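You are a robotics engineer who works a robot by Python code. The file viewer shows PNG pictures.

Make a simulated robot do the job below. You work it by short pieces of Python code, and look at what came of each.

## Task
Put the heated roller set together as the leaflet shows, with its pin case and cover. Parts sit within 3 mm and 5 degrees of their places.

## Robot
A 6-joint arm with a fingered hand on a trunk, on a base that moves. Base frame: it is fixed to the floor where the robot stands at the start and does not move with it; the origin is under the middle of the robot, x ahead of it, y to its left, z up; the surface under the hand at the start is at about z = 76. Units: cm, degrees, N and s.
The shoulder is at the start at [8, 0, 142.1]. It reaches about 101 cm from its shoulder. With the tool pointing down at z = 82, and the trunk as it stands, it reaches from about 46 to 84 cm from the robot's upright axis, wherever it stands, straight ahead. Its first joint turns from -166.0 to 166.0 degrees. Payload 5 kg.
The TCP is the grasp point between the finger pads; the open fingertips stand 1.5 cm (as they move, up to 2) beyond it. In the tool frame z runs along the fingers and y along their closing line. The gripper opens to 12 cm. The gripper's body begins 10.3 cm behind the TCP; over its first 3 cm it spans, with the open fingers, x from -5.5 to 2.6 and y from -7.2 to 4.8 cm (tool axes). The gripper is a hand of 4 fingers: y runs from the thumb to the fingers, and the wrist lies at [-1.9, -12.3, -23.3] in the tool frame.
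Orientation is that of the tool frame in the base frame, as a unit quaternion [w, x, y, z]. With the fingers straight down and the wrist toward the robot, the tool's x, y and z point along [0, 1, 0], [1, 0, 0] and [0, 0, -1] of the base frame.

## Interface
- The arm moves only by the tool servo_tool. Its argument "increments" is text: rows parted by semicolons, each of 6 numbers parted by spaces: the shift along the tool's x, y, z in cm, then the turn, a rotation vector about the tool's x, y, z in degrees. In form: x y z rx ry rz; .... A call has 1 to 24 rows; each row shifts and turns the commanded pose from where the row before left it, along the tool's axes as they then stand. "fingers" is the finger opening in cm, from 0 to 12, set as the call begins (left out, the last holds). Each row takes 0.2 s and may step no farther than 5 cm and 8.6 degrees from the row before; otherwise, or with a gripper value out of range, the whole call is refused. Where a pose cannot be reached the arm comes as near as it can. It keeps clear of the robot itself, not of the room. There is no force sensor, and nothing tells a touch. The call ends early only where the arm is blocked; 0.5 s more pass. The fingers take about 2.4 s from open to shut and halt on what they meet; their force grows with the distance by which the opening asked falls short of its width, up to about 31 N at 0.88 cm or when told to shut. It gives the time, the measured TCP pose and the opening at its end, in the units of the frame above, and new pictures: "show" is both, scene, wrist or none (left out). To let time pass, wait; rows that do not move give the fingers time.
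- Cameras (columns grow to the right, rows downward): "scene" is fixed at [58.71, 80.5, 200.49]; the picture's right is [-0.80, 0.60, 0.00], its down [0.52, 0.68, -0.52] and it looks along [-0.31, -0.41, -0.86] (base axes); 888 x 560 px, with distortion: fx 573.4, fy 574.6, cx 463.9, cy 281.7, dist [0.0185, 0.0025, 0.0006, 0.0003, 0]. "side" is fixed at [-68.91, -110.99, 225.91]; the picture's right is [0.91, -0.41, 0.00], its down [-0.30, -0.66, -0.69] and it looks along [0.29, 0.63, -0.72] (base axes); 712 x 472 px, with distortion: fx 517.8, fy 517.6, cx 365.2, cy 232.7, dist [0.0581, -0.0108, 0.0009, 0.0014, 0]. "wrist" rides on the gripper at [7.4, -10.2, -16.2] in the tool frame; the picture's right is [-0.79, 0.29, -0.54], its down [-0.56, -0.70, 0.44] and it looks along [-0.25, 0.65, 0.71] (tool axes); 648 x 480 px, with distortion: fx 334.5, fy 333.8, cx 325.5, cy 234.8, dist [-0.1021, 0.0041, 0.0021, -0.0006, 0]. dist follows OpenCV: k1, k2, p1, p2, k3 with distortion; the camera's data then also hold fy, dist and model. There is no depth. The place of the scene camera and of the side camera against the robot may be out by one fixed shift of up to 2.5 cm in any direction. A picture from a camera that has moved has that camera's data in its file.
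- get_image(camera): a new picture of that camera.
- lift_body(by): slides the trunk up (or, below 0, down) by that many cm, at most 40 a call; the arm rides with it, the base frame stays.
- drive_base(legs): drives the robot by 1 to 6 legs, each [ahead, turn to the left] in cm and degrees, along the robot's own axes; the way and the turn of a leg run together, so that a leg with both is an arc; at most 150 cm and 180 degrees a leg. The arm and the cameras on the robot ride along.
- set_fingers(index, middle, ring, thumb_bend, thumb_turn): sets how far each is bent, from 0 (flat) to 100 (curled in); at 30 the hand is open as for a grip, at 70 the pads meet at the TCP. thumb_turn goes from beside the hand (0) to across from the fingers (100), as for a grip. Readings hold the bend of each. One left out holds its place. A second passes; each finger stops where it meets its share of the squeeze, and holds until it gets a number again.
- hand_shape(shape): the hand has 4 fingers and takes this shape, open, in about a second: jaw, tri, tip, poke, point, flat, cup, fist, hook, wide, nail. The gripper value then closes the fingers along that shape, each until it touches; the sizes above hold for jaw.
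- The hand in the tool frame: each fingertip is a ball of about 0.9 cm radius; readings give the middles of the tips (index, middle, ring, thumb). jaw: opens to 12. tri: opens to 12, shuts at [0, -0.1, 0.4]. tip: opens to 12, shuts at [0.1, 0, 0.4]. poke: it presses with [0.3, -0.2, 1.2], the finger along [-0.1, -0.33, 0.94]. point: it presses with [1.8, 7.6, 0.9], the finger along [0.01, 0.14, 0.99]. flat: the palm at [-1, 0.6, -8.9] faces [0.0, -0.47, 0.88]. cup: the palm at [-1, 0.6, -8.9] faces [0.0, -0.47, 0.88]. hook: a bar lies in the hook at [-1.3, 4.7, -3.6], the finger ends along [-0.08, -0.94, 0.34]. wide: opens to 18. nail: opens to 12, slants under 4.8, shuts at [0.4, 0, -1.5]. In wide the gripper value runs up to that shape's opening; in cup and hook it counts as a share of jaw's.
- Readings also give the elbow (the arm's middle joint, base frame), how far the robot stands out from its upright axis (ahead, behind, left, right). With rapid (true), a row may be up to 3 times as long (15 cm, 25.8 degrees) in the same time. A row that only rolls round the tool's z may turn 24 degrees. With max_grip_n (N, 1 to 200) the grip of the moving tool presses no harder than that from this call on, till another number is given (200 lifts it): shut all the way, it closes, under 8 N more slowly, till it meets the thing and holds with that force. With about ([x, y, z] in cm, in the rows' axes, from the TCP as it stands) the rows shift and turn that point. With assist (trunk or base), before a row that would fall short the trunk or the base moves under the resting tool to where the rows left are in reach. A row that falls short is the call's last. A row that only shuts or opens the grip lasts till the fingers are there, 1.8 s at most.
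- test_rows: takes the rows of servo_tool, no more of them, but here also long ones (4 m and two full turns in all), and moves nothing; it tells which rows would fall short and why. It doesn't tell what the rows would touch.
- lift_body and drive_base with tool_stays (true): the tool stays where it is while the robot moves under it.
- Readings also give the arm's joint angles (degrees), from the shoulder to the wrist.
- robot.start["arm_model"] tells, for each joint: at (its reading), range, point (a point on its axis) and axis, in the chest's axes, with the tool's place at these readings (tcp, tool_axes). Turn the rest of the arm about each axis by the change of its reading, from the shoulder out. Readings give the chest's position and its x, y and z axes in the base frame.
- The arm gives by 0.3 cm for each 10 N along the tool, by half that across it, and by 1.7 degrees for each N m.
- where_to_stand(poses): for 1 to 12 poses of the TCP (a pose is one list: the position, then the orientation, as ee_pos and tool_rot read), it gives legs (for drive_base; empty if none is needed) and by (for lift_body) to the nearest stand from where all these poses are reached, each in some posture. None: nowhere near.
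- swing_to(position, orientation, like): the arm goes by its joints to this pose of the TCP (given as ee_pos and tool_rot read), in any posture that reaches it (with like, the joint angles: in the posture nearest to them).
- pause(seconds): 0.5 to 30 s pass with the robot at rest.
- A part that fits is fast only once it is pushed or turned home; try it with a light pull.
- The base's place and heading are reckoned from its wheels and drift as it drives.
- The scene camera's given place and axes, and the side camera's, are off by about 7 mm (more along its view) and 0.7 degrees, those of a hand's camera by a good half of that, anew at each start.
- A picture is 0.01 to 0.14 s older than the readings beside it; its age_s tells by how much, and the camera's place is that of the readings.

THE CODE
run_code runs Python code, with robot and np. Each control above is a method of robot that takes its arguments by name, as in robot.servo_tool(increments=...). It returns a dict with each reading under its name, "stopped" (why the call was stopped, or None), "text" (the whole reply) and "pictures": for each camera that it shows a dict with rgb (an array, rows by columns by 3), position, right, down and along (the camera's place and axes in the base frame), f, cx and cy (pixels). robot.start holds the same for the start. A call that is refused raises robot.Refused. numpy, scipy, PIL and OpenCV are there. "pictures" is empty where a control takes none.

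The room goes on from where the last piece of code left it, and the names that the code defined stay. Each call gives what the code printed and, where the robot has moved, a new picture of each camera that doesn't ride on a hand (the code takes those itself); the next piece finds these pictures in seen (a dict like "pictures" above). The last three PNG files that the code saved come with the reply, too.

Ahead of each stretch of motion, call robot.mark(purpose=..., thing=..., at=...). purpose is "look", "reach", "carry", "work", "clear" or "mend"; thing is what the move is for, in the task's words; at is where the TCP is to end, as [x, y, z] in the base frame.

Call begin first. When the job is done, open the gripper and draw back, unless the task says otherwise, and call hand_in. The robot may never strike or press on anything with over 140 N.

Request:
begin()

```text
The code runs in /workdir/runs/start0.
time_s: 0.0
ee_pos: [48.34, -34.81, 101.87]
tool_rot: [0.0, 0.707, 0.707, 0.0]
gripper_width: 11.98
shape: jaw
bend: [30.0, 30.0, 30.0, 30.0, 97.0]
fingertips: [[0.83, 6.71, 0.46], [-1.42, 6.88, 0.61], [-3.6, 6.87, 0.09], [0.02, -6.89, 0.12]]
joint angles: [52.6, 21.0, 0.0, 110.5, 29.7, -104.9, -38.0]
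elbow: [19.18, -14.48, 105.4]
trunk travel left (down, up): [-70.0, 14.0]
robot x, y, heading: [0.02, 0.03, 0.0]
stands out: [57.6, 29.6, 33.8, 42.2]
chest position: [0.05, -0.05, 142.07]
chest axes: [[1.0, 0.0, -0.0001], [0.0, 1.0, 0.0001], [0.0001, -0.0001, 1.0]]
at 0 s; pictures: scene, side
```

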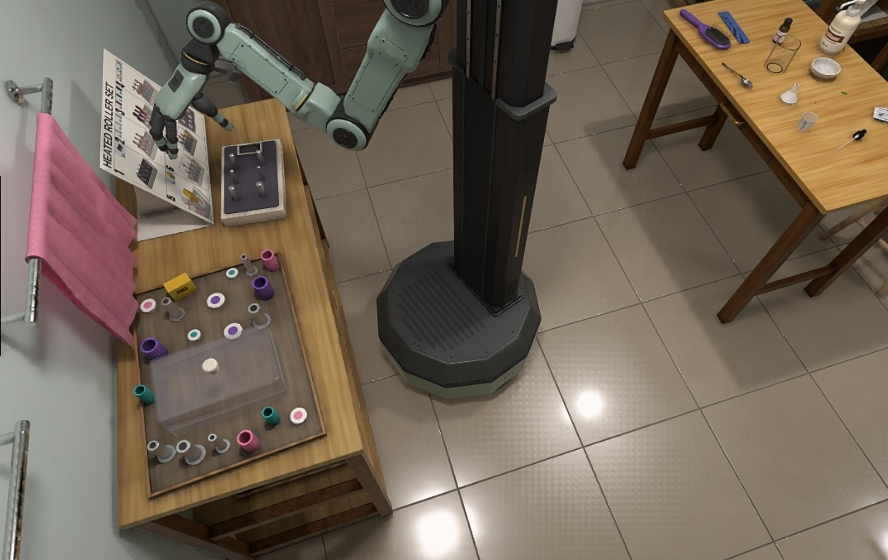

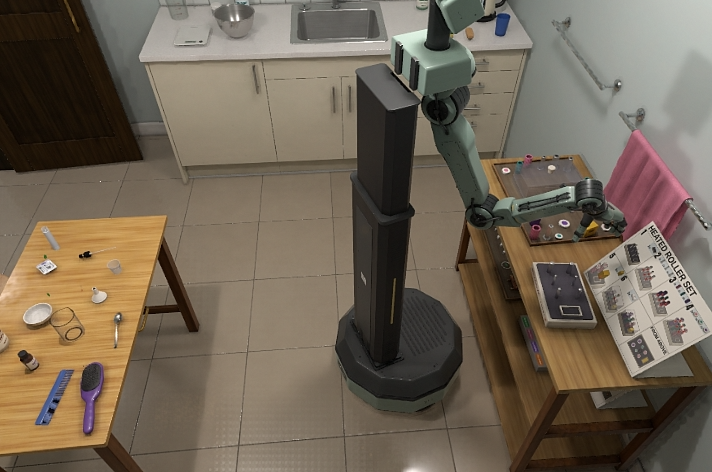

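```python
import numpy as np, cv2, json
from PIL import Image
print({k:v for k,v in robot.start.items() if k not in ('pictures','text')})
P={}
for c in ['scene','side','wrist']:
    r=robot.get_image(camera=c)
    P[c]=r['pictures'][c]
    print({k:v for k,v in P[c].items() if k!='rgb'})
def save(img,name,box=None,s=1):
    im=Image.fromarray(img)
    if box: im=im.crop(box)
    im=im.resize((int(im.width*s),int(im.height*s)),Image.LANCZOS)
    im.save(name)
save(P['wrist']['rgb'],'w.png',s=2)
save(P['scene']['rgb'],'s.png',(110,230,340,510),4.5)
save(P['side']['rgb'],'d.png',(520,210,712,390),6)
```

```text
{'stopped': None, 'time_s': 0.0, 'ee_pos': [48.34, -34.81, 101.87], 'tool_rot': [0.0, 0.707, 0.707, 0.0], 'gripper_width': 11.98, 'shape': 'jaw', 'bend': [30.0, 30.0, 30.0, 30.0, 97.0], 'fingertips': [[0.83, 6.71, 0.46], [-1.42, 6.88, 0.61], [-3.6, 6.87, 0.09], [0.02, -6.89, 0.12]], 'joint angles': [52.6, 21.0, 0.0, 110.5, 29.7, -104.9, -38.0], 'elbow': [19.18, -14.48, 105.4], 'trunk travel left (down, up)': [-70.0, 14.0], 'robot x, y, heading': [0.02, 0.03, 0.0], 'stands out': [57.6, 29.6, 33.8, 42.2], 'chest position': [0.05, -0.05, 142.07], 'chest axes': [[1.0, 0.0, -0.0001], [0.0, 1.0, 0.0001], [0.0001, -0.0001, 1.0]], 'arm_model': {'at': [52.62, 21.04, 0.0, 110.53, 29.65, -104.85, -37.98], 'range': [[-164.0, 164.0], [-66.0, 124.0], [0.0, 0.0], [2.0, 147.0], [-164.0, 164.0], [-115.0, 115.0], [-172.0, 172.0]], 'point': [[7.99, 0.02, 10.51], [7.99, 0.02, 0.01], [10.65, -3.47, -11.39], [19.06, -14.47, -36.6], [25.56, -22.98, -32.28], [36.06, -36.72, -16.94], [40.27, -36.72, -22.53]], 'axis': [[0.0001, -0.0001, -1.0], [-0.7946, -0.6071, 0.0], [0.0, 0.0, 0.0], [-0.7946, -0.6071, 0.0], [0.4542, -0.5945, 0.6635], [-0.4913, -0.7884, -0.3701], [0.6019, -0.0002, -0.7985]],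 'slides': [False, False, False, False, False, False, False], 'tcp': [48.35, -34.78, -40.24], 'tool_axes': [[-0.0001, 1.0, -0.0004], [1.0, 0.0001, 0.0001], [0.0001, -0.0004, -1.0]]}}
{'position': array([ 58.71,  80.5 , 200.49]), 'right': array([-0.7979,  0.6028,  0.    ]), 'down': array([ 0.5159,  0.6829, -0.5172]), 'along': array([-0.3118, -0.4127, -0.8559]), 'f': 573.4, 'cx': 463.9, 'cy': 281.7, 'fy': 574.6, 'dist': array([0.0185, 0.0025, 0.0006, 0.0003, 0.    ]), 'model': 'radial', 'age_s': 0.036}
{'position': array([ -68.91, -110.99,  225.91]), 'right': array([ 0.9107, -0.4131,  0.    ]), 'down': array([-0.2976, -0.6561, -0.6935]), 'along': array([ 0.2865,  0.6316, -0.7204]), 'f': 517.8, 'cx': 365.2, 'cy': 232.7, 'fy': 517.6, 'dist': array([ 0.0581, -0.0108,  0.0009,  0.0014,  0.    ]), 'model': 'radial', 'age_s': 0.053}
{'position': array([ 38.2 , -27.36, 118.06]), 'right': array([ 0.2877, -0.7892,  0.5426]), 'down': array([-0.7   , -0.5599, -0.4433]), 'along': array([ 0.6537, -0.2523, -0.7135]), 'f': 334.5, 'cx': 325.5, 'cy': 234.8, 'fy': 333.8, 'dist': array([-0.1021,  0.0041,  0.0021, -0.0006,  0.    ]), 'model': 'radial', 'age_s': 0.043}
at 0 s; pictures: w.png, s.png, d.png
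```

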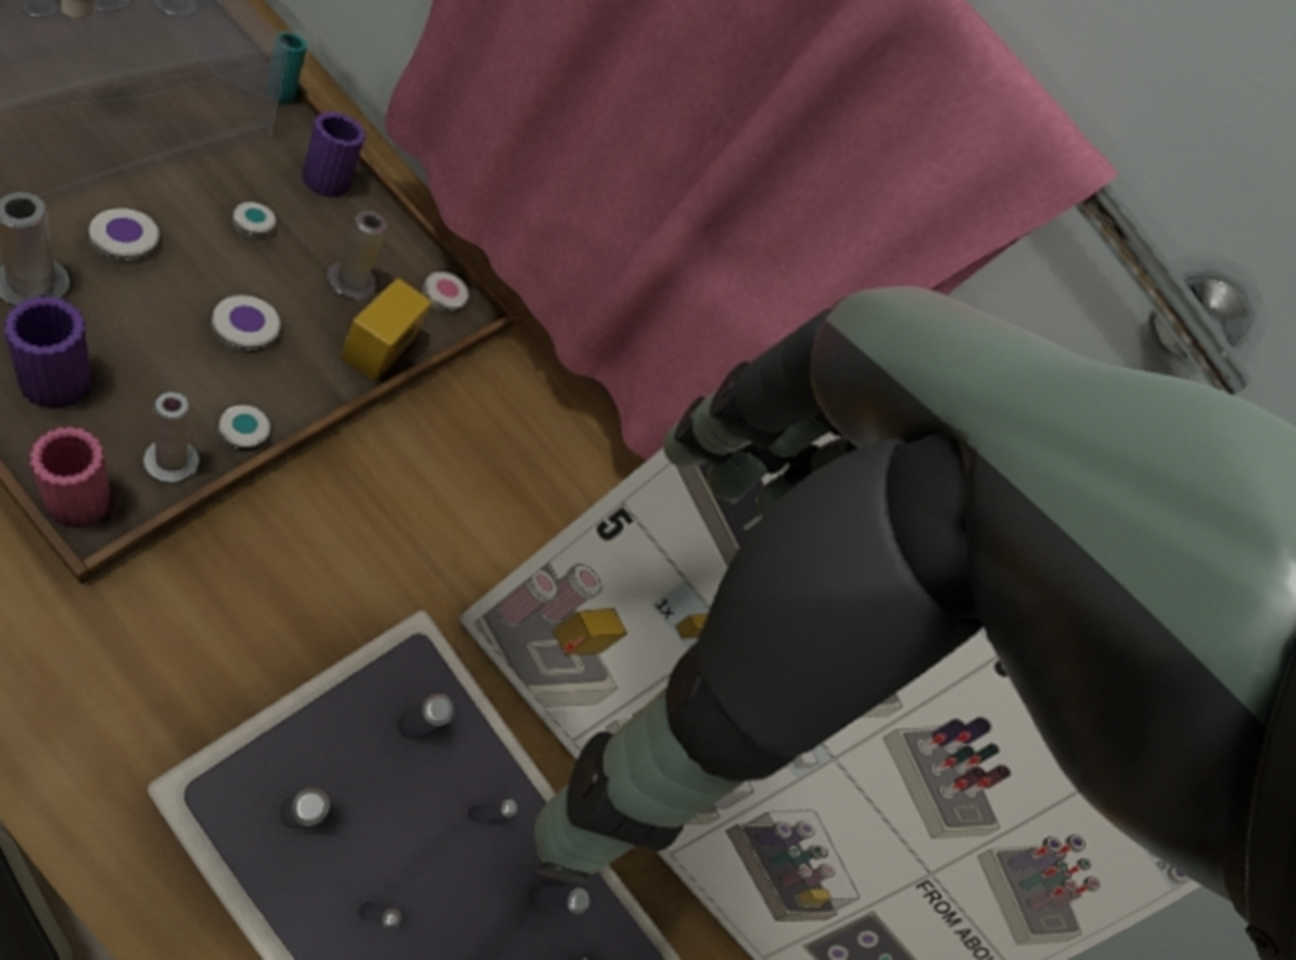

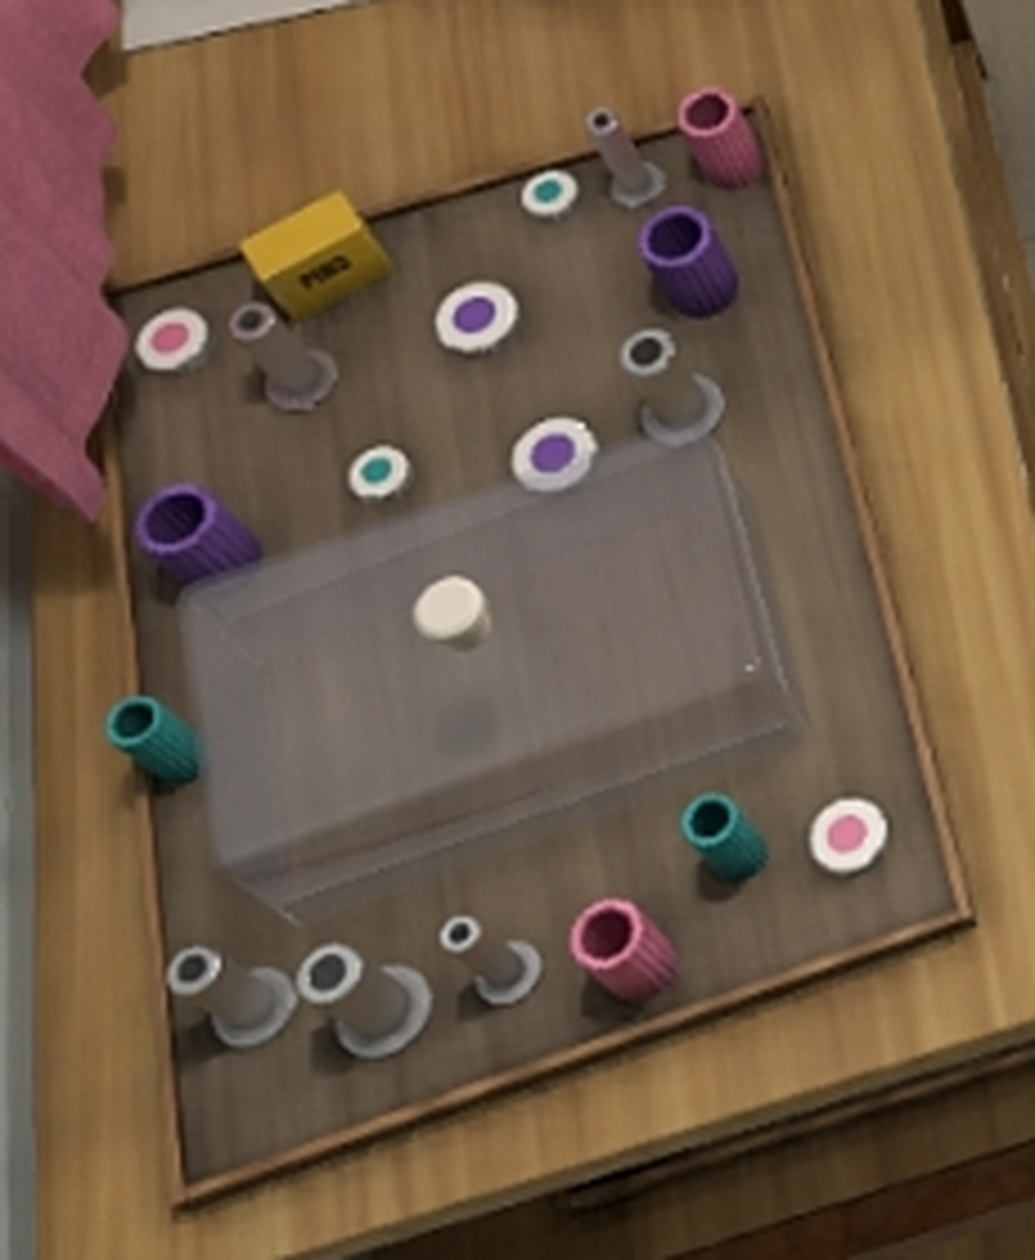

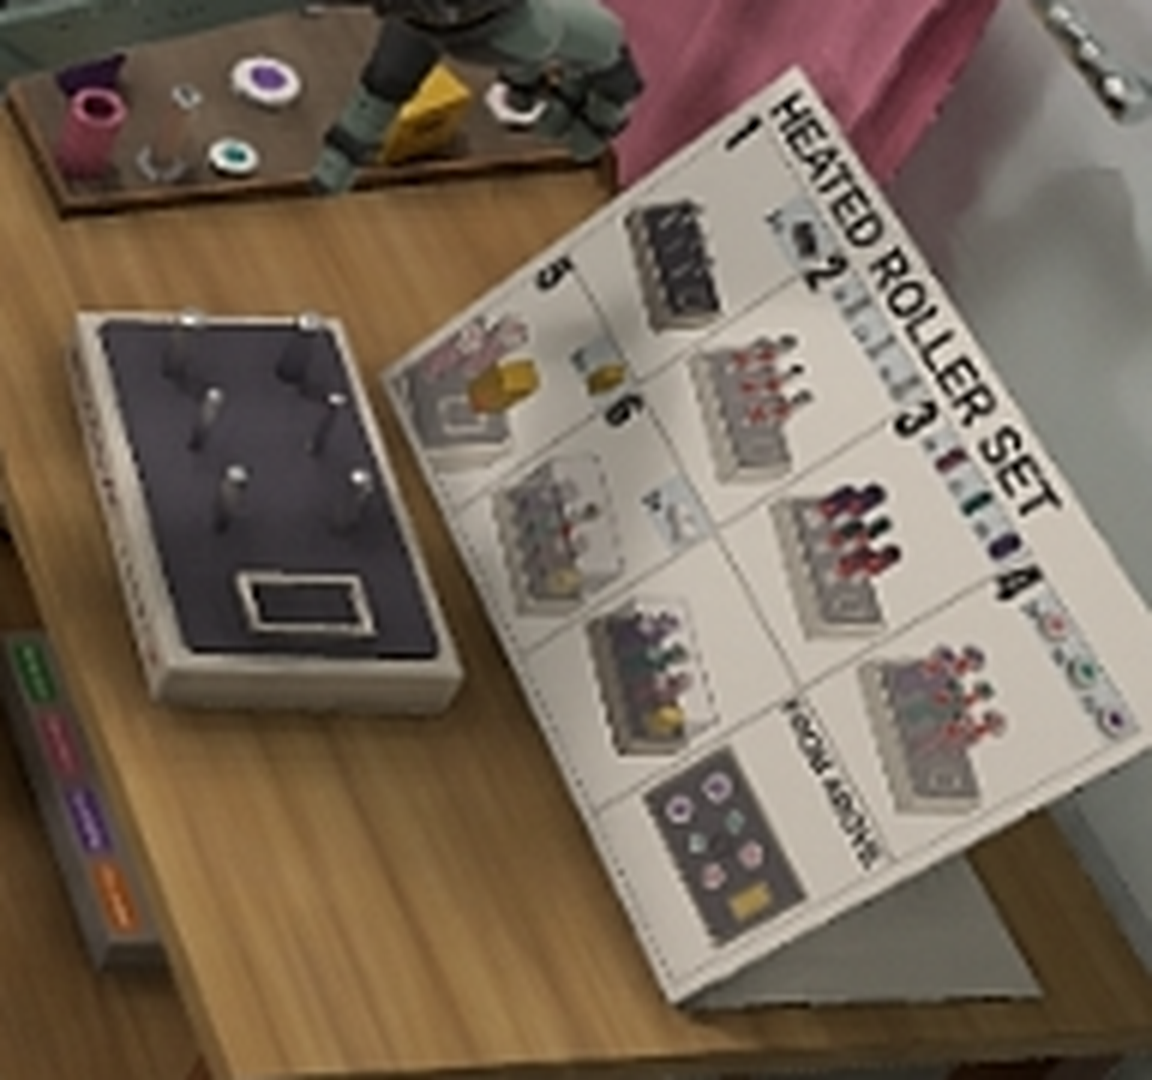

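```python
from scipy.spatial.transform import Rotation as Rot
from scipy.optimize import least_squares
def KD(p):
    return np.array([[p['f'],0,p['cx']],[0,p['fy'],p['cy']],[0,0,1.]]),np.array(p['dist'],float)
def Rc(p):
    R=np.array([p['right'],p['down'],p['along']],float).T
    u,s,vt=np.linalg.svd(R); return u@vt
def ray(p,uv):
    K,D=KD(p)
    n=cv2.undistortPointsIter(np.array(uv,float).reshape(-1,1,2),K,D,None,None,(3,50,1e-9)).reshape(-1,2)
    d=np.c_[n,np.ones(len(n))]@Rc(p).T
    return d/np.linalg.norm(d,axis=1,keepdims=True)
def onz(p,uv,z):
    d=ray(p,uv); o=np.array(p['position'],float)
    return o+d*((z-o[2])/d[:,2])[:,None]
def proj(p,X):
    X=np.array(X,float).reshape(-1,3)
    c=(X-p['position'])@Rc(p)
    x=c[:,0]/c[:,2];y=c[:,1]/c[:,2];k1,k2,p1,p2,k3=p['dist']
    r2=x*x+y*y;g=1+k1*r2+k2*r2*r2
    xd=x*g+2*p1*x*y+p2*(r2+2*x*x);yd=y*g+p1*(r2+2*y*y)+2*p2*x*y
    return np.c_[p['f']*xd+p['cx'],p['fy']*yd+p['cy']]
def tri(obs):
    A=np.zeros((3,3));b=np.zeros(3)
    for p,uv in obs:
        d=ray(p,uv)[0];M=np.eye(3)-np.outer(d,d);A+=M;b+=M@p['position']
    X=np.linalg.solve(A,b)
    return X,[np.round(proj(p,X)[0]-uv,1) for p,uv in obs]
np.set_printoptions(precision=2,suppress=True,linewidth=150)
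src=np.float32([[520+793/6,210+66/6],[520+1210/6,210+715/6],[520+672/6,210+1003/6],[520+381/6,210+372/6]])
H=cv2.getPerspectiveTransform(src,np.float32([[0,0],[1400,0],[1400,1000],[0,1000]]))
Image.fromarray(cv2.warpPerspective(P['side']['rgb'],H,(1400,1000),flags=cv2.INTER_CUBIC)).save('l.png')
save(P['scene']['rgb'],'s.png',(90,40,310,250),5)
# rough
S=lambda x,y:(110+x/4.5-.39,230+y/4.5-.39)
W=lambda x,y:(x/2-.25,y/2-.25)
Dd=lambda x,y:(520+x/6-.42,210+y/6-.42)
for n,s,w,d in [('cap teal1',S(548,191),W(245,424),Dd(235,155)),('cap purp1',S(474,314),W(246,319),Dd(266,77)),('pink1',S(706,110),W(67,455),Dd(96,105)),('core',S(601,121),W(171,404),Dd(186,96)),('cap pink',S(171,338),W(447,288),Dd(517,100))]:
    print(n,tri([(P['scene'],s),(P['wrist'],w)]),tri([(P['side'],d),(P['wrist'],w)]),tri([(P['side'],d),(P['scene'],s)]))
for n,w,d in [('p1',W(310,806),Dd(192,320)),('p2',W(437,709),Dd(310,320)),('p3',W(391,918),Dd(214,396)),('p4',W(509,808),Dd(337,400)),('p6',W(578,901),Dd(360,478))]:
    print(n,tri([(P['side'],d),(P['wrist'],w)]))
```

```text
cap teal1 (array([ 58.89, -16.1 ,  77.83]), [array([0.7, 0. ]), array([ 1.3, -0.7])]) (array([ 56.32, -16.42,  81.12]), [array([2.5, 0.2]), array([-8.5,  1.5])]) (array([ 58.36, -14.69,  78.94]), [array([ 2.3, -0.4]), array([3.6, 0.4])])
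cap purp1 (array([ 65.45, -11.24,  77.74]), [array([1.1, 0.1]), array([ 1.7, -0.8])]) (array([ 60.62, -13.04,  83.44]), [array([ 2.3, -0. ]), array([-7.6,  1.6])]) (array([64.86, -9.79, 78.99]), [array([ 2.4, -0.5]), array([4. , 0.4])])
pink1 (array([ 49.81, -12.21,  82.42]), [array([ 0.2, -0. ]), array([ 0.4, -0.2])]) (array([ 49.  , -11.39,  83.23]), [array([2.9, 1.8]), array([-14.4,  -3.1])]) (array([ 49.24, -10.65,  83.61]), [array([ 2.4, -0.3]), array([3.8, 0.4])])
core (array([ 54.68, -14.23,  83.32]), [array([ 0.5, -0. ]), array([ 1. , -0.5])]) (array([ 52.85, -14.29,  85.63]), [array([2.7, 0.8]), array([-11.8,  -0.4])]) (array([ 54.18, -12.83,  84.38]), [array([ 2.2, -0.4]), array([3.5, 0.4])])
cap pink (array([ 78.99, -19.56,  77.67]), [array([1.5, 0.4]), array([ 1.9, -0.7])]) (array([ 73.34, -20.45,  82.87]), [array([ 0.1, -0.1]), array([-0.1,  0.2])]) (array([ 78.28, -18.1 ,  78.96]), [array([ 2.4, -0.6]), array([4.2, 0.5])])
p1 (array([ 40.73, -29.81,  86.59]), [array([2.9, 0.5]), array([-12.5,   4.4])])
p2 (array([ 46.39, -32.67,  87.27]), [array([ 2.5, -0.2]), array([-8.4,  4.4])])
p3 (array([ 38.32, -34.83,  86.5 ]), [array([3. , 0.3]), array([-11.9,   5.6])])
p4 (array([ 44.19, -37.77,  86.79]), [array([ 2.5, -0.2]), array([-7.7,  4.8])])
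p6 (array([ 41.87, -42.6 ,  86.54]), [array([ 2.7, -0.3]), array([-8. ,  5.6])])
at 0 s; pictures: l.png, s.png
```

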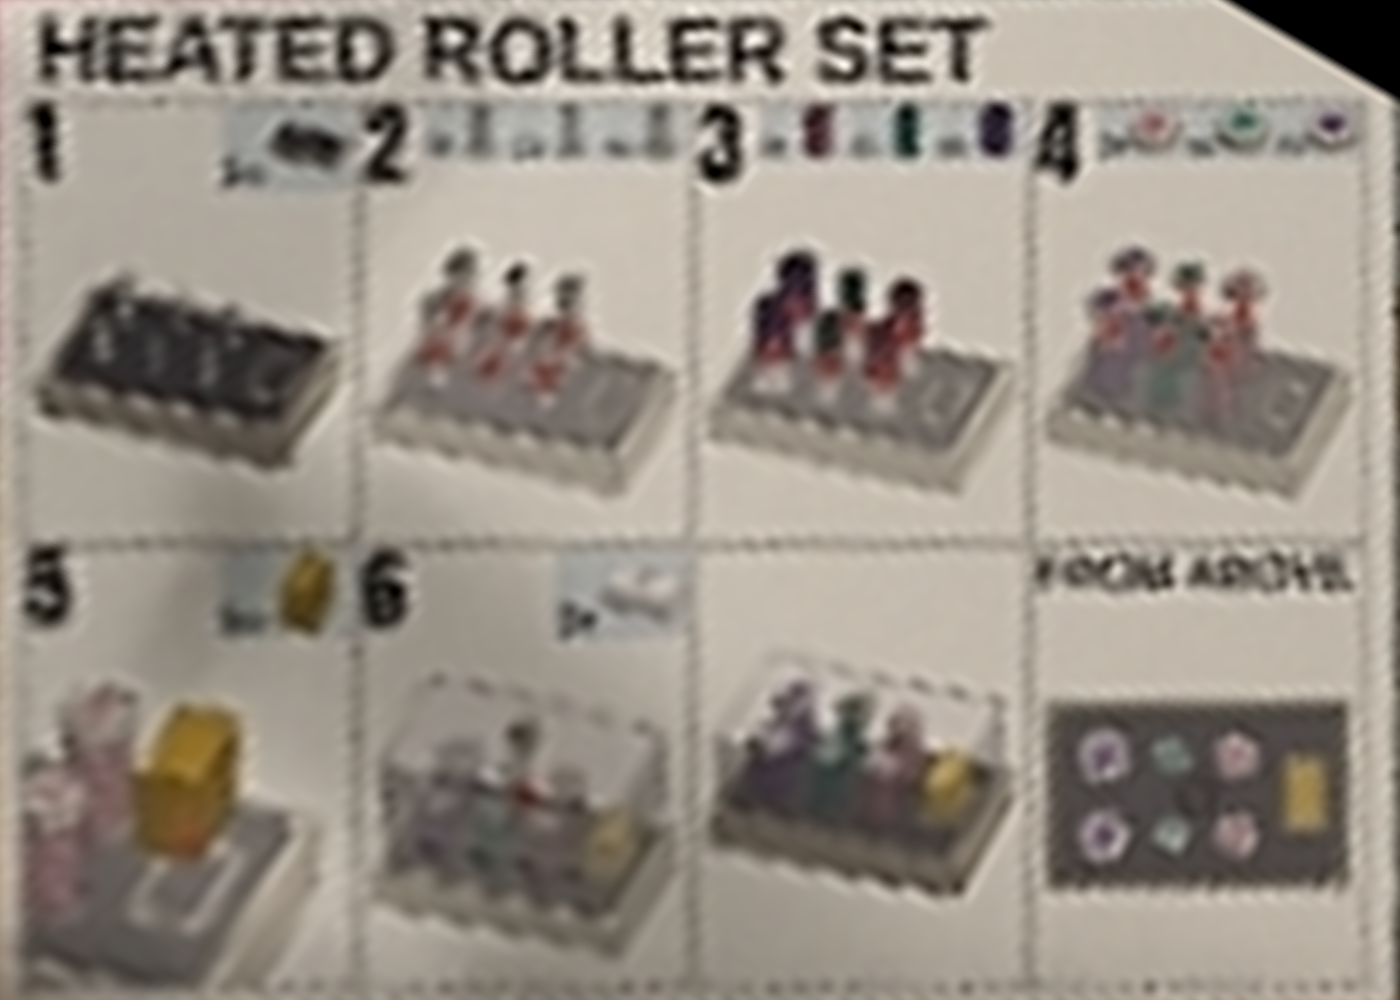

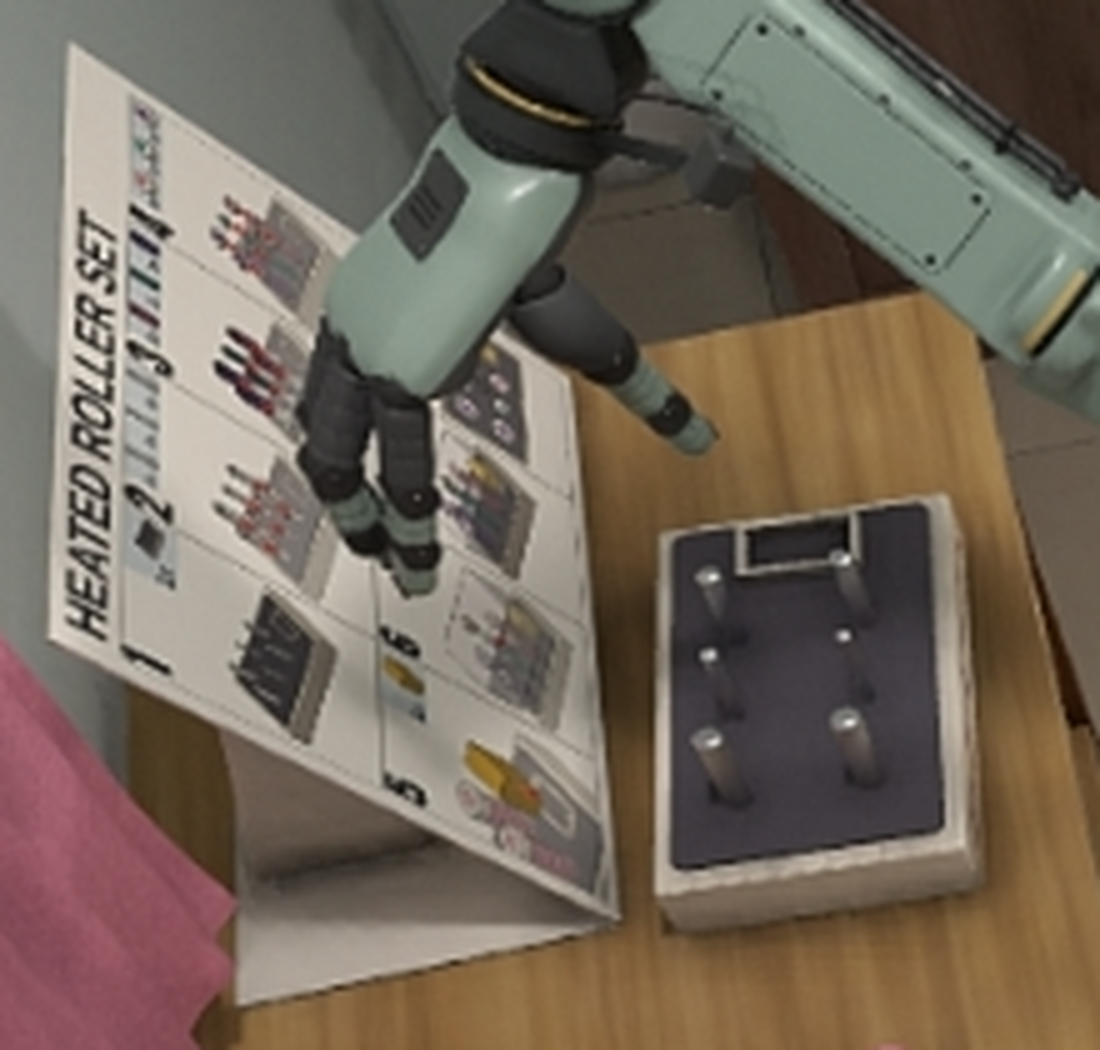

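```python
def topview(p,z,x0,x1,y0,y1,s,grid=5):
    xs=np.arange(x1,x0,-1/s);ys=np.arange(y1,y0,-1/s)
    Y,X=np.meshgrid(ys,xs)
    uv=proj(p,np.c_[X.ravel(),Y.ravel(),np.full(X.size,z)]).reshape(*X.shape,2).astype(np.float32)
    im=cv2.remap(p['rgb'],uv[...,0],uv[...,1],cv2.INTER_CUBIC)
    if grid:
      for x in range(int(np.ceil(x0/grid))*grid,int(x1),grid):
        r=int((x1-x)*s);cv2.line(im,(0,r),(12,r),(255,255,0),1);cv2.putText(im,str(x),(14,r+4),0,.4,(255,255,0))
      for y in range(int(np.ceil(y0/grid))*grid,int(y1),grid):
        c=int((y1-y)*s);cv2.line(im,(c,0),(c,12),(255,255,0),1);cv2.putText(im,str(y),(c-8,24),0,.4,(255,255,0))
    return im
Image.fromarray(topview(P['scene'],76.5,20,110,-75,45,11)).save('t.png')
S2=lambda x,y:(90+x/5-.4,40+y/5-.4)
for n,w,s in [('p1',W(310,806),S2(846,718)),('p2',W(437,709),S2(709,740)),('p3',W(391,918),S2(844,635)),('p4',W(509,808),S2(709,655)),('p6',W(578,901),S2(709,574)),('bc1',W(150,790),S2(972,848)),('bc2',W(422,611),S2(656,897)),('leaf',W(462,620),S2(620,917)),('tray1',W(84,574),S(760,100)),('tray2',W(514,318),S(110,292)),('knob',W(77,2),S(450,608)),('teal',W(289,42),S(135,720)),('purp',W(338,128),S(176,520)),('purp2',W(45,321),S(676,238)),('core',W(21,208),S(648,351)),('core',W(370,221),S(253,320)),('box',W(399,280),S(243,245))]:
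    print(n,tri([(P['scene'],s),(P['wrist'],w)]))
print(onz(P['scene'],[(118,527),(362,453),(283,97),(150,497),(326,436)],76))
print(tri([(P['scene'],S2(72,42)),(P['side'],Dd(1210,715))]),tri([(P['scene'],S2(50,638)),(P['side'],Dd(793,66))]))
```

```text
p1 (array([ 41.49, -30.56,  86.03]), [array([ 0.1, -0. ]), array([ 0.2, -0.2])])
p2 (array([ 47.64, -33.5 ,  85.85]), [array([0.7, 0. ]), array([ 1.6, -1.2])])
p3 (array([ 39.03, -35.58,  86.26]), [array([-0.,  0.]), array([-0.1,  0.1])])
p4 (array([ 45.15, -38.6 ,  86.09]), [array([0.7, 0.1]), array([ 1.5, -1.2])])
p6 (array([ 42.71, -43.2 ,  86.7 ]), [array([0.7, 0.1]), array([ 1.6, -1.5])])
bc1 (array([ 39.45, -24.48,  79.79]), [array([-0.4,  0.1]), array([-1.,  1.])])
bc2 (array([ 53.88, -31.19,  79.89]), [array([1. , 0.1]), array([ 1.9, -1.2])])
leaf (array([ 55.91, -33.97,  76.84]), [array([0.8, 0.1]), array([ 1.3, -0.8])])
tray1 (array([ 46.69, -15.14,  77.15]), [array([-0.2,  0. ]), array([-0.3,  0.2])])
tray2 (array([ 80.87, -25.07,  77.17]), [array([0., 0.]), array([ 0., -0.])])
knob (array([72.41,  9.52, 86.31]), [array([2.4, 0. ]), array([ 3.4, -1.3])])
teal (array([87.43,  3.05, 81.91]), [array([1.7, 0.2]), array([ 1.9, -0.6])])
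purp (array([81.95, -5.86, 82.01]), [array([1.5, 0.3]), array([ 1.9, -0.7])])
purp2 (array([54.92, -5.92, 82.24]), [array([-0.2,  0. ]), array([-0.3,  0.2])])
core (array([59.16,  0.03, 83.1 ]), [array([-0.,  0.]), array([-0.1,  0. ])])
core (array([ 74.35, -13.61,  83.19]), [array([1.3, 0.3]), array([ 1.9, -0.7])])
box (array([ 72.58, -18.05,  82.71]), [array([4.3, 1. ]), array([ 6.3, -2.6])])
[[103.02  24.37  76.  ]
 [ 56.62  41.47  76.  ]
 [ 17.91 -67.63  76.  ]
 [ 95.89  22.71  76.  ]
 [ 60.94  33.62  76.  ]]
(array([ 54.36, -76.92, 103.61]), [array([5.3, 2. ]), array([ 4.9, -1.2])]) (array([ 69.37, -37.69, 103.61]), [array([5.4, 1.4]), array([ 3.4, -1.1])])
at 0 s; pictures: t.png
```

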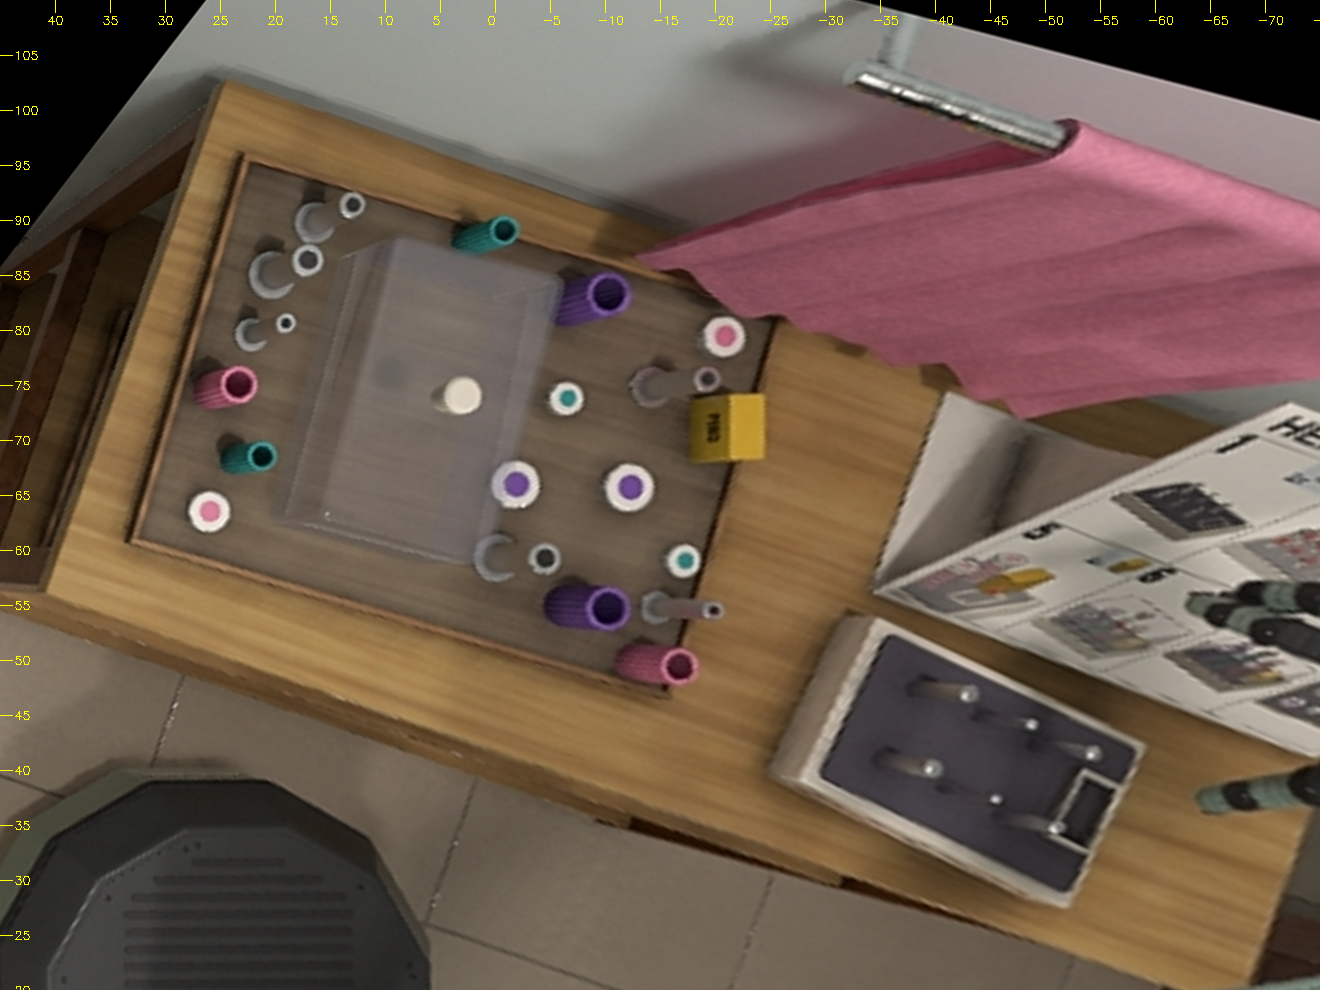

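```python
AM=robot.start['arm_model']
JI=[0,1,3,4,5,6]
q0=np.array(AM['at']);JP=np.array(AM['point']);JA=np.array(AM['axis']);JR=np.array(AM['range'])
def fk(q,full=False):
    R=np.eye(3);t=np.zeros(3);pts=[]
    for k,j in enumerate(JI):
        pts.append(R@JP[j]+t)
        a=JA[j]/np.linalg.norm(JA[j])
        Rj=Rot.from_rotvec(a*np.radians(q[k]-q0[j])).as_matrix()
        t=t+R@(JP[j]-Rj@JP[j]);R=R@Rj
    Rt=R@np.array(AM['tool_axes']).T
    if full: return R@np.array(AM['tcp'])+t,Rt,np.array(pts)
    return R@np.array(AM['tcp'])+t,Rt
def Ryaw(yaw):
    c,s=np.cos(np.radians(yaw)),np.sin(np.radians(yaw))
    return np.array([[-s,c,0],[c,s,0],[0,0,-1.]]).T
def ik(p,R,H,qi=None):
    qi=q0[JI] if qi is None else qi
    def f(q):
        a,b=fk(q);return np.r_[a+[0,0,H]-p,30*Rot.from_matrix(b@R.T).as_rotvec()]
    s=least_squares(f,np.clip(qi,JR[JI,0]+.1,JR[JI,1]-.1),bounds=(JR[JI,0],JR[JI,1]),max_nfev=60)
    return s.x,np.linalg.norm(s.fun)
pts={'coreFar':(90,16.5,82),'core2':(85,20,82),'tealS':(87.4,3,81),'pinkS':(49.8,-12.2,81),'pinkShi':(49.8,-12.2,95),'capP':(79,-19.5,78),'capT':(58.9,-16,78),'p1':(41.5,-30.5,85),'p1hi':(41.5,-30.5,97),'p6':(42.7,-43.2,85),'p5hi':(36.6,-40.4,97)}
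for H in [142,134,128,122]:
    print('H',H)
    for n,p in pts.items():
        p=np.array(p,float);az=np.degrees(np.arctan2(p[1],p[0]-8));o=''
        for dy in [-60,-45,-30,-15,0,15,30,45,60]:
            qi=np.array([-az+dy*.3,40,90,dy*.6,-80,-dy*.7])
            q,e=ik(p,Ryaw(az+dy),H,qi)
            o+=('  %4d/%3d'%(q[4],fk(q,True)[2][2][2]+H) if e<.05 else '     --   ')
        print('%8s az%4d'%(n,az),o)
```

```text
H 142
 coreFar az  11      --        --        --        --        --        --        --        --        --   
   core2 az  14      --        --        --        --        --        --        --        --        --   
   tealS az   2      --        --        --        --        --        --        --        --        --   
   pinkS az -16    -90/101   -81/101   -72/101   -66/101   -64/101   -67/101   -74/101   -82/101   -90/101
 pinkShi az -16   -109/101  -102/101   -95/101   -90/101   -89/101   -91/101   -96/101  -102/101  -109/102
    capP az -15      --        --      -44/115   -40/113   -38/113   -37/116     --        --        --   
    capT az -17    -82/103   -73/102   -66/101   -60/101   -58/101   -61/101   -66/102   -73/103   -81/104
      p1 az -42    -95/101   -86/101   -78/101   -73/101   -71/101   -74/101   -80/101   -87/101   -95/102
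    p1hi az -42   -111/102  -104/101   -98/101   -94/101   -93/101   -94/101   -99/101  -104/102  -110/103
      p6 az -51    -90/103   -82/102   -75/102   -71/102   -69/102   -71/102   -76/103   -82/104   -89/105
    p5hi az -54   -109/103  -102/102   -96/102   -93/101   -91/101   -93/102   -97/102  -102/103  -108/104
H 134
 coreFar az  11      --        --        --        --        --        --        --        --        --   
   core2 az  14      --        --      -55/112   -52/110   -50/110   -49/112     --        --        --   
   tealS az   2      --        --      -53/112   -50/110   -48/110   -46/113     --        --        --   
   pinkS az -16   -101/ 93   -92/ 93   -85/ 93   -79/ 93   -78/ 93   -81/ 93   -86/ 93   -93/ 93  -101/ 93
 pinkShi az -16      --     -114/ 94  -109/ 93  -106/ 93  -105/ 93  -106/ 94  -109/ 94  -114/ 95     --   
    capP az -15    -69/110   -66/106   -61/104   -57/103   -55/103   -56/104   -58/107   -58/112     --   
    capT az -17    -92/ 95   -85/ 94   -78/ 94   -73/ 93   -72/ 93   -74/ 94   -78/ 94   -85/ 95   -91/ 96
      p1 az -42   -106/ 93   -98/ 93   -91/ 93   -87/ 93   -85/ 93   -87/ 93   -92/ 93   -98/ 93  -105/ 94
    p1hi az -42      --        --     -112/ 94  -109/ 94  -108/ 94  -109/ 94  -112/ 95     --        --   
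      p6 az -51   -100/ 96   -93/ 95   -87/ 95   -84/ 94   -82/ 94   -84/ 95   -87/ 95   -93/ 96   -99/ 98
    p5hi az -54      --     -114/ 96  -109/ 95  -107/ 95  -106/ 95  -106/ 95  -109/ 96  -113/ 97     --   
H 128
 coreFar az  11      --        --        --      -49/112   -46/113     --        --        --        --   
   core2 az  14      --      -69/108   -66/105   -63/103   -61/104   -61/105   -60/109     --        --   
   tealS az   2      --      -67/108   -64/104   -62/103   -60/103   -59/105   -59/109     --        --   
   pinkS az -16   -109/ 87  -102/ 87   -95/ 87   -90/ 87   -89/ 87   -91/ 87   -96/ 87  -102/ 87  -109/ 88
 pinkShi az -16      --        --        --        --        --        --        --        --        --   
    capP az -15    -80/102   -75/100   -70/ 98   -67/ 97   -65/ 97   -66/ 98   -68/100   -71/103   -67/112
    capT az -17   -100/ 89   -93/ 88   -87/ 88   -83/ 88   -81/ 88   -83/ 88   -87/ 89   -93/ 89   -99/ 91
      p1 az -42   -114/ 88  -107/ 87  -101/ 87   -98/ 87   -96/ 87   -98/ 87  -102/ 88  -107/ 88  -113/ 89
    p1hi az -42      --        --        --        --        --        --        --        --        --   
      p6 az -51   -108/ 91  -101/ 90   -96/ 90   -93/ 89   -92/ 89   -93/ 90   -96/ 90  -101/ 91  -106/ 93
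    p5hi az -54      --        --        --        --        --        --        --        --        --   
H 122
 coreFar az  11      --        --      -63/106   -61/104   -60/104   -57/107     --        --        --   
   core2 az  14    -79/107   -77/102   -74/ 99   -71/ 98   -70/ 98   -70/100   -70/102   -67/109     --   
   tealS az   2    -77/107   -76/101   -73/ 99   -70/ 98   -69/ 98   -69/ 99   -69/102   -65/110     --   
   pinkS az -16      --     -111/ 81  -105/ 81  -102/ 81  -101/ 81  -102/ 81  -106/ 82  -111/ 82     --   
 pinkShi az -16      --        --        --        --        --        --        --        --        --   
    capP az -15    -88/ 97   -83/ 94   -79/ 93   -75/ 92   -74/ 92   -74/ 93   -76/ 95   -79/ 97   -81/102
    capT az -17   -108/ 84  -101/ 83   -96/ 83   -93/ 82   -91/ 82   -93/ 83   -96/ 83  -101/ 84  -106/ 86
      p1 az -42      --        --     -112/ 82  -109/ 82  -108/ 82  -109/ 82  -112/ 83     --        --   
    p1hi az -42      --        --        --        --        --        --        --        --        --   
      p6 az -51   -114/ 87  -109/ 86  -105/ 85  -102/ 85  -101/ 85  -102/ 85  -104/ 86  -108/ 87  -112/ 88
    p5hi az -54      --        --        --        --        --        --        --        --        --
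at 0 s; pictures: none, as the robot has not moved
```

```python
import pickle
from scipy.spatial.transform import Slerp
def q2R(q): return Rot.from_quat([q[1],q[2],q[3],q[0]]).as_matrix()
ST={'r':robot.start}
CMD={'p':np.array(robot.start['ee_pos'],float),'R':Ryaw(0)}
PICS=[]
def upd(r):
    ST['r']=r
    return r
def snap(tag,cams=('wrist',)):
    out={}
    for c in cams:
        r=robot.get_image(camera=c);p=dict(r['pictures'][c])
        p['tag']=tag;p['cam']=c;p['ee']=np.array(r['ee_pos'],float);p['eR']=q2R(r['tool_rot']);p['tips']=np.array(r['fingertips']);p['gw']=r['gripper_width']
        p['cmdp']=CMD['p'].copy();p['cmdR']=CMD['R'].copy();p['q']=r.get('joint angles');p['chest']=r.get('chest position')
        p['id']=len(PICS);PICS.append(p);out[c]=p
    return out[cams[0]] if len(cams)==1 else out
def rep(r=None):
    r=r or ST['r']
    e=np.array(r['ee_pos'])-CMD['p'];a=np.degrees(Rot.from_matrix(q2R(r['tool_rot'])@CMD['R'].T).as_rotvec())
    print('t',r['time_s'],'pos',r['ee_pos'],'err',e,'rot err',a,'w',r['gripper_width'],'H',r['chest position'][2],'stop',r['stopped'],'q',r['joint angles'])
def rows_for(poses):
    p,R=CMD['p'].copy(),CMD['R'].copy();rows=[]
    for pn,Rn in poses:
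        rows.append(np.r_[R.T@(pn-p),np.degrees(Rot.from_matrix(R.T@Rn).as_rotvec())]);p,R=pn,Rn
    return rows
def fmt(rows): return '; '.join(' '.join('%.4f'%v for v in r) for r in rows)
def plan(wps,v=4.0,w=7.0,acc=1.6,blend=3.0,vend=None):
    # smooth path through waypoints (pos,R) with rounded corners and eased speed
    Ps=[CMD['p']]+[np.array(a,float) for a,b in wps];Rs=[CMD['R']]+[(Ryaw(b) if np.isscalar(b) else b) for a,b in wps]
    L=[max(np.linalg.norm(Ps[i+1]-Ps[i]),np.degrees(Rot.from_matrix(Rs[i].T@Rs[i+1]).magnitude())*v/w,1e-6) for i in range(len(wps))]
    s=np.r_[0,np.cumsum(L)];sl=Slerp(s,Rot.from_matrix(np.array(Rs)));Pa=np.array(Ps)
    lin=lambda u:np.array([np.interp(u,s,Pa[:,k]) for k in range(3)])
    def pos(u):
        for i in range(1,len(s)-1):
            b=min(blend,L[i-1]/2,L[i]/2)
            if abs(u-s[i])<b:
                t=(u-s[i]+b)/(2*b);return (1-t)**2*lin(s[i]-b)+2*t*(1-t)*Pa[i]+t*t*lin(s[i]+b)
        return lin(u)
    T=s[-1];n=1
    while True:
        st=np.array([min(v,acc*(i+.7),(vend or acc)*(n-i-.3)) for i in range(n)])
        if st.sum()>=T: break
        n+=1
    us=np.cumsum(st*T/st.sum());us[-1]=T
    return [(pos(u),sl(min(u,T)).as_matrix()) for u in us]
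def run(poses,**kw):
    r=None
    for i in range(0,len(poses),24):
        ch=poses[i:i+24]
        r=upd(robot.servo_tool(increments=fmt(rows_for(ch)),**kw))
        CMD['p'],CMD['R']=ch[-1][0].copy(),ch[-1][1].copy()
        if r['stopped']:
            print('STOPPED',r['text']);break
    rep();return r
def move(wps,v=4.0,w=7.0,acc=1.6,blend=3.0,vend=None,**kw): return run(plan(wps,v,w,acc,blend,vend),**kw)
def test(wps):
    ps=plan(wps);ps=ps[::-int(np.ceil(len(ps)/24))][::-1]
    print(robot.test_rows(increments=fmt(rows_for(ps)))['text'])
def lift(by):
    r=upd(robot.lift_body(by=by));CMD['p']=CMD['p']+[0,0,by];rep();return r
p0=snap('start')
robot.mark(purpose='reach',thing='large roller core',at=[59.2,0,82])
r=upd(robot.hand_shape(shape='tri'));print(r['text'])
p1=snap('start tri')
r=move([((48.5,-25,100),-20)],fingers=5.5);print(r['text'])
p2=snap('way1')
save(p1['rgb'],'a.png',s=1.5);save(p2['rgb'],'b.png',s=2)
```

```text
Traceback (most recent call last):
  File "code5", line 63, in <module>
    p0=snap('start')
  File "code5", line 15, in snap
    p['tag']=tag;p['cam']=c;p['ee']=np.array(r['ee_pos'],float);p['eR']=q2R(r['tool_rot']);p['tips']=np.array(r['fingertips']);p['gw']=r['gripper_width']
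                                             ~^^^^^^^^^^
KeyError: 'ee_pos'
at 0 s; pictures: none, as the robot has not moved
```

```python
print({k:v for k,v in robot.get_image(camera='wrist').items() if k!='pictures'})
def snap(tag,cams=('wrist',)):
    out={}
    for c in cams:
        p=dict(robot.get_image(camera=c)['pictures'][c]);r=ST['r']
        p['tag']=tag;p['cam']=c;p['ee']=np.array(r['ee_pos'],float);p['eR']=q2R(r['tool_rot']);p['tips']=np.array(r['fingertips']);p['gw']=r['gripper_width']
        p['cmdp']=CMD['p'].copy();p['cmdR']=CMD['R'].copy();p['q']=r.get('joint angles');p['chest']=r.get('chest position')
        p['id']=len(PICS);PICS.append(p);out[c]=p
    return out[cams[0]] if len(cams)==1 else out
p0=snap('start',('wrist','scene','side'))
print(np.abs(p0['wrist']['rgb'].astype(float)-P['wrist']['rgb']).mean(),np.abs(p0['scene']['rgb'].astype(float)-P['scene']['rgb']).mean())
robot.mark(purpose='reach',thing='large roller core',at=[59.2,0,82])
r=upd(robot.hand_shape(shape='tri'));print(r['text'])
p1=snap('start tri')
r=move([((48.5,-25,100),-20)],fingers=5.5);print(r['text'])
p2=snap('way1')
save(p1['rgb'],'a.png',s=1.5);save(p2['rgb'],'b.png',s=2)
```

```text
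{'stopped': None, 'text': 'taken', 'taken': ''}
4.726963305898491 0.8005020645645645
time_s: 0.9
ee_pos: [48.34, -34.81, 101.87]
tool_rot: [0.0, 0.707, 0.707, 0.0]
gripper_width: 11.83
shape: tri
bend: [31.0, 30.0, 94.0, 30.0, 97.0]
fingertips: [[1.06, 6.78, 0.46], [-1.0, 6.93, 0.49], [-3.29, -0.83, -6.32], [-0.04, -6.99, 0.13]]
joint angles: [52.6, 21.0, 0.0, 110.5, 29.6, -104.8, -38.0]
elbow: [19.18, -14.48, 105.4]
trunk travel left (down, up): [-70.0, 14.0]
robot x, y, heading: [0.02, 0.03, 0.0]
stands out: [57.5, 29.6, 33.8, 42.2]
chest position: [0.04, -0.05, 142.07]
chest axes: [[1.0, 0.0, 0.0], [0.0, 1.0, 0.0001], [0.0, -0.0001, 1.0]]
t 2.4 pos [48.5, -24.96, 99.99] err [ 0.    0.04 -0.01] rot err [-0.28 -0.2   0.21] w 5.61 H 142.07 stop None q [38.6, 7.4, 0.0, 127.0, 11.1, -98.5, -13.6]
time_s: 2.4
ee_pos: [48.5, -24.96, 99.99]
tool_rot: [0.003, 0.818, 0.575, 0.0]
gripper_width: 5.61
shape: tri
bend: [52.0, 52.0, 95.0, 51.0, 100.0]
fingertips: [[1.06, 3.66, 0.47], [-1.2, 3.61, 0.45], [-3.33, -0.84, -6.6], [0.04, -3.87, 0.39]]
joint angles: [38.6, 7.4, 0.0, 127.0, 11.1, -98.5, -13.6]
elbow: [15.18, -5.72, 102.39]
joints allow a turn about the tool's z of: [70.0, -50.0]
trunk travel left (down, up): [-70.0, 14.0]
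robot x, y, heading: [0.02, 0.03, 0.0]
stands out: [55.9, 29.6, 33.8, 33.8]
chest position: [0.05, -0.04, 142.07]
chest axes: [[1.0, -0.0001, -0.0001], [0.0001, 1.0, 0.0001], [0.0001, -0.0001, 1.0]]
at 2 s; pictures: scene, side, a.png, b.png
```

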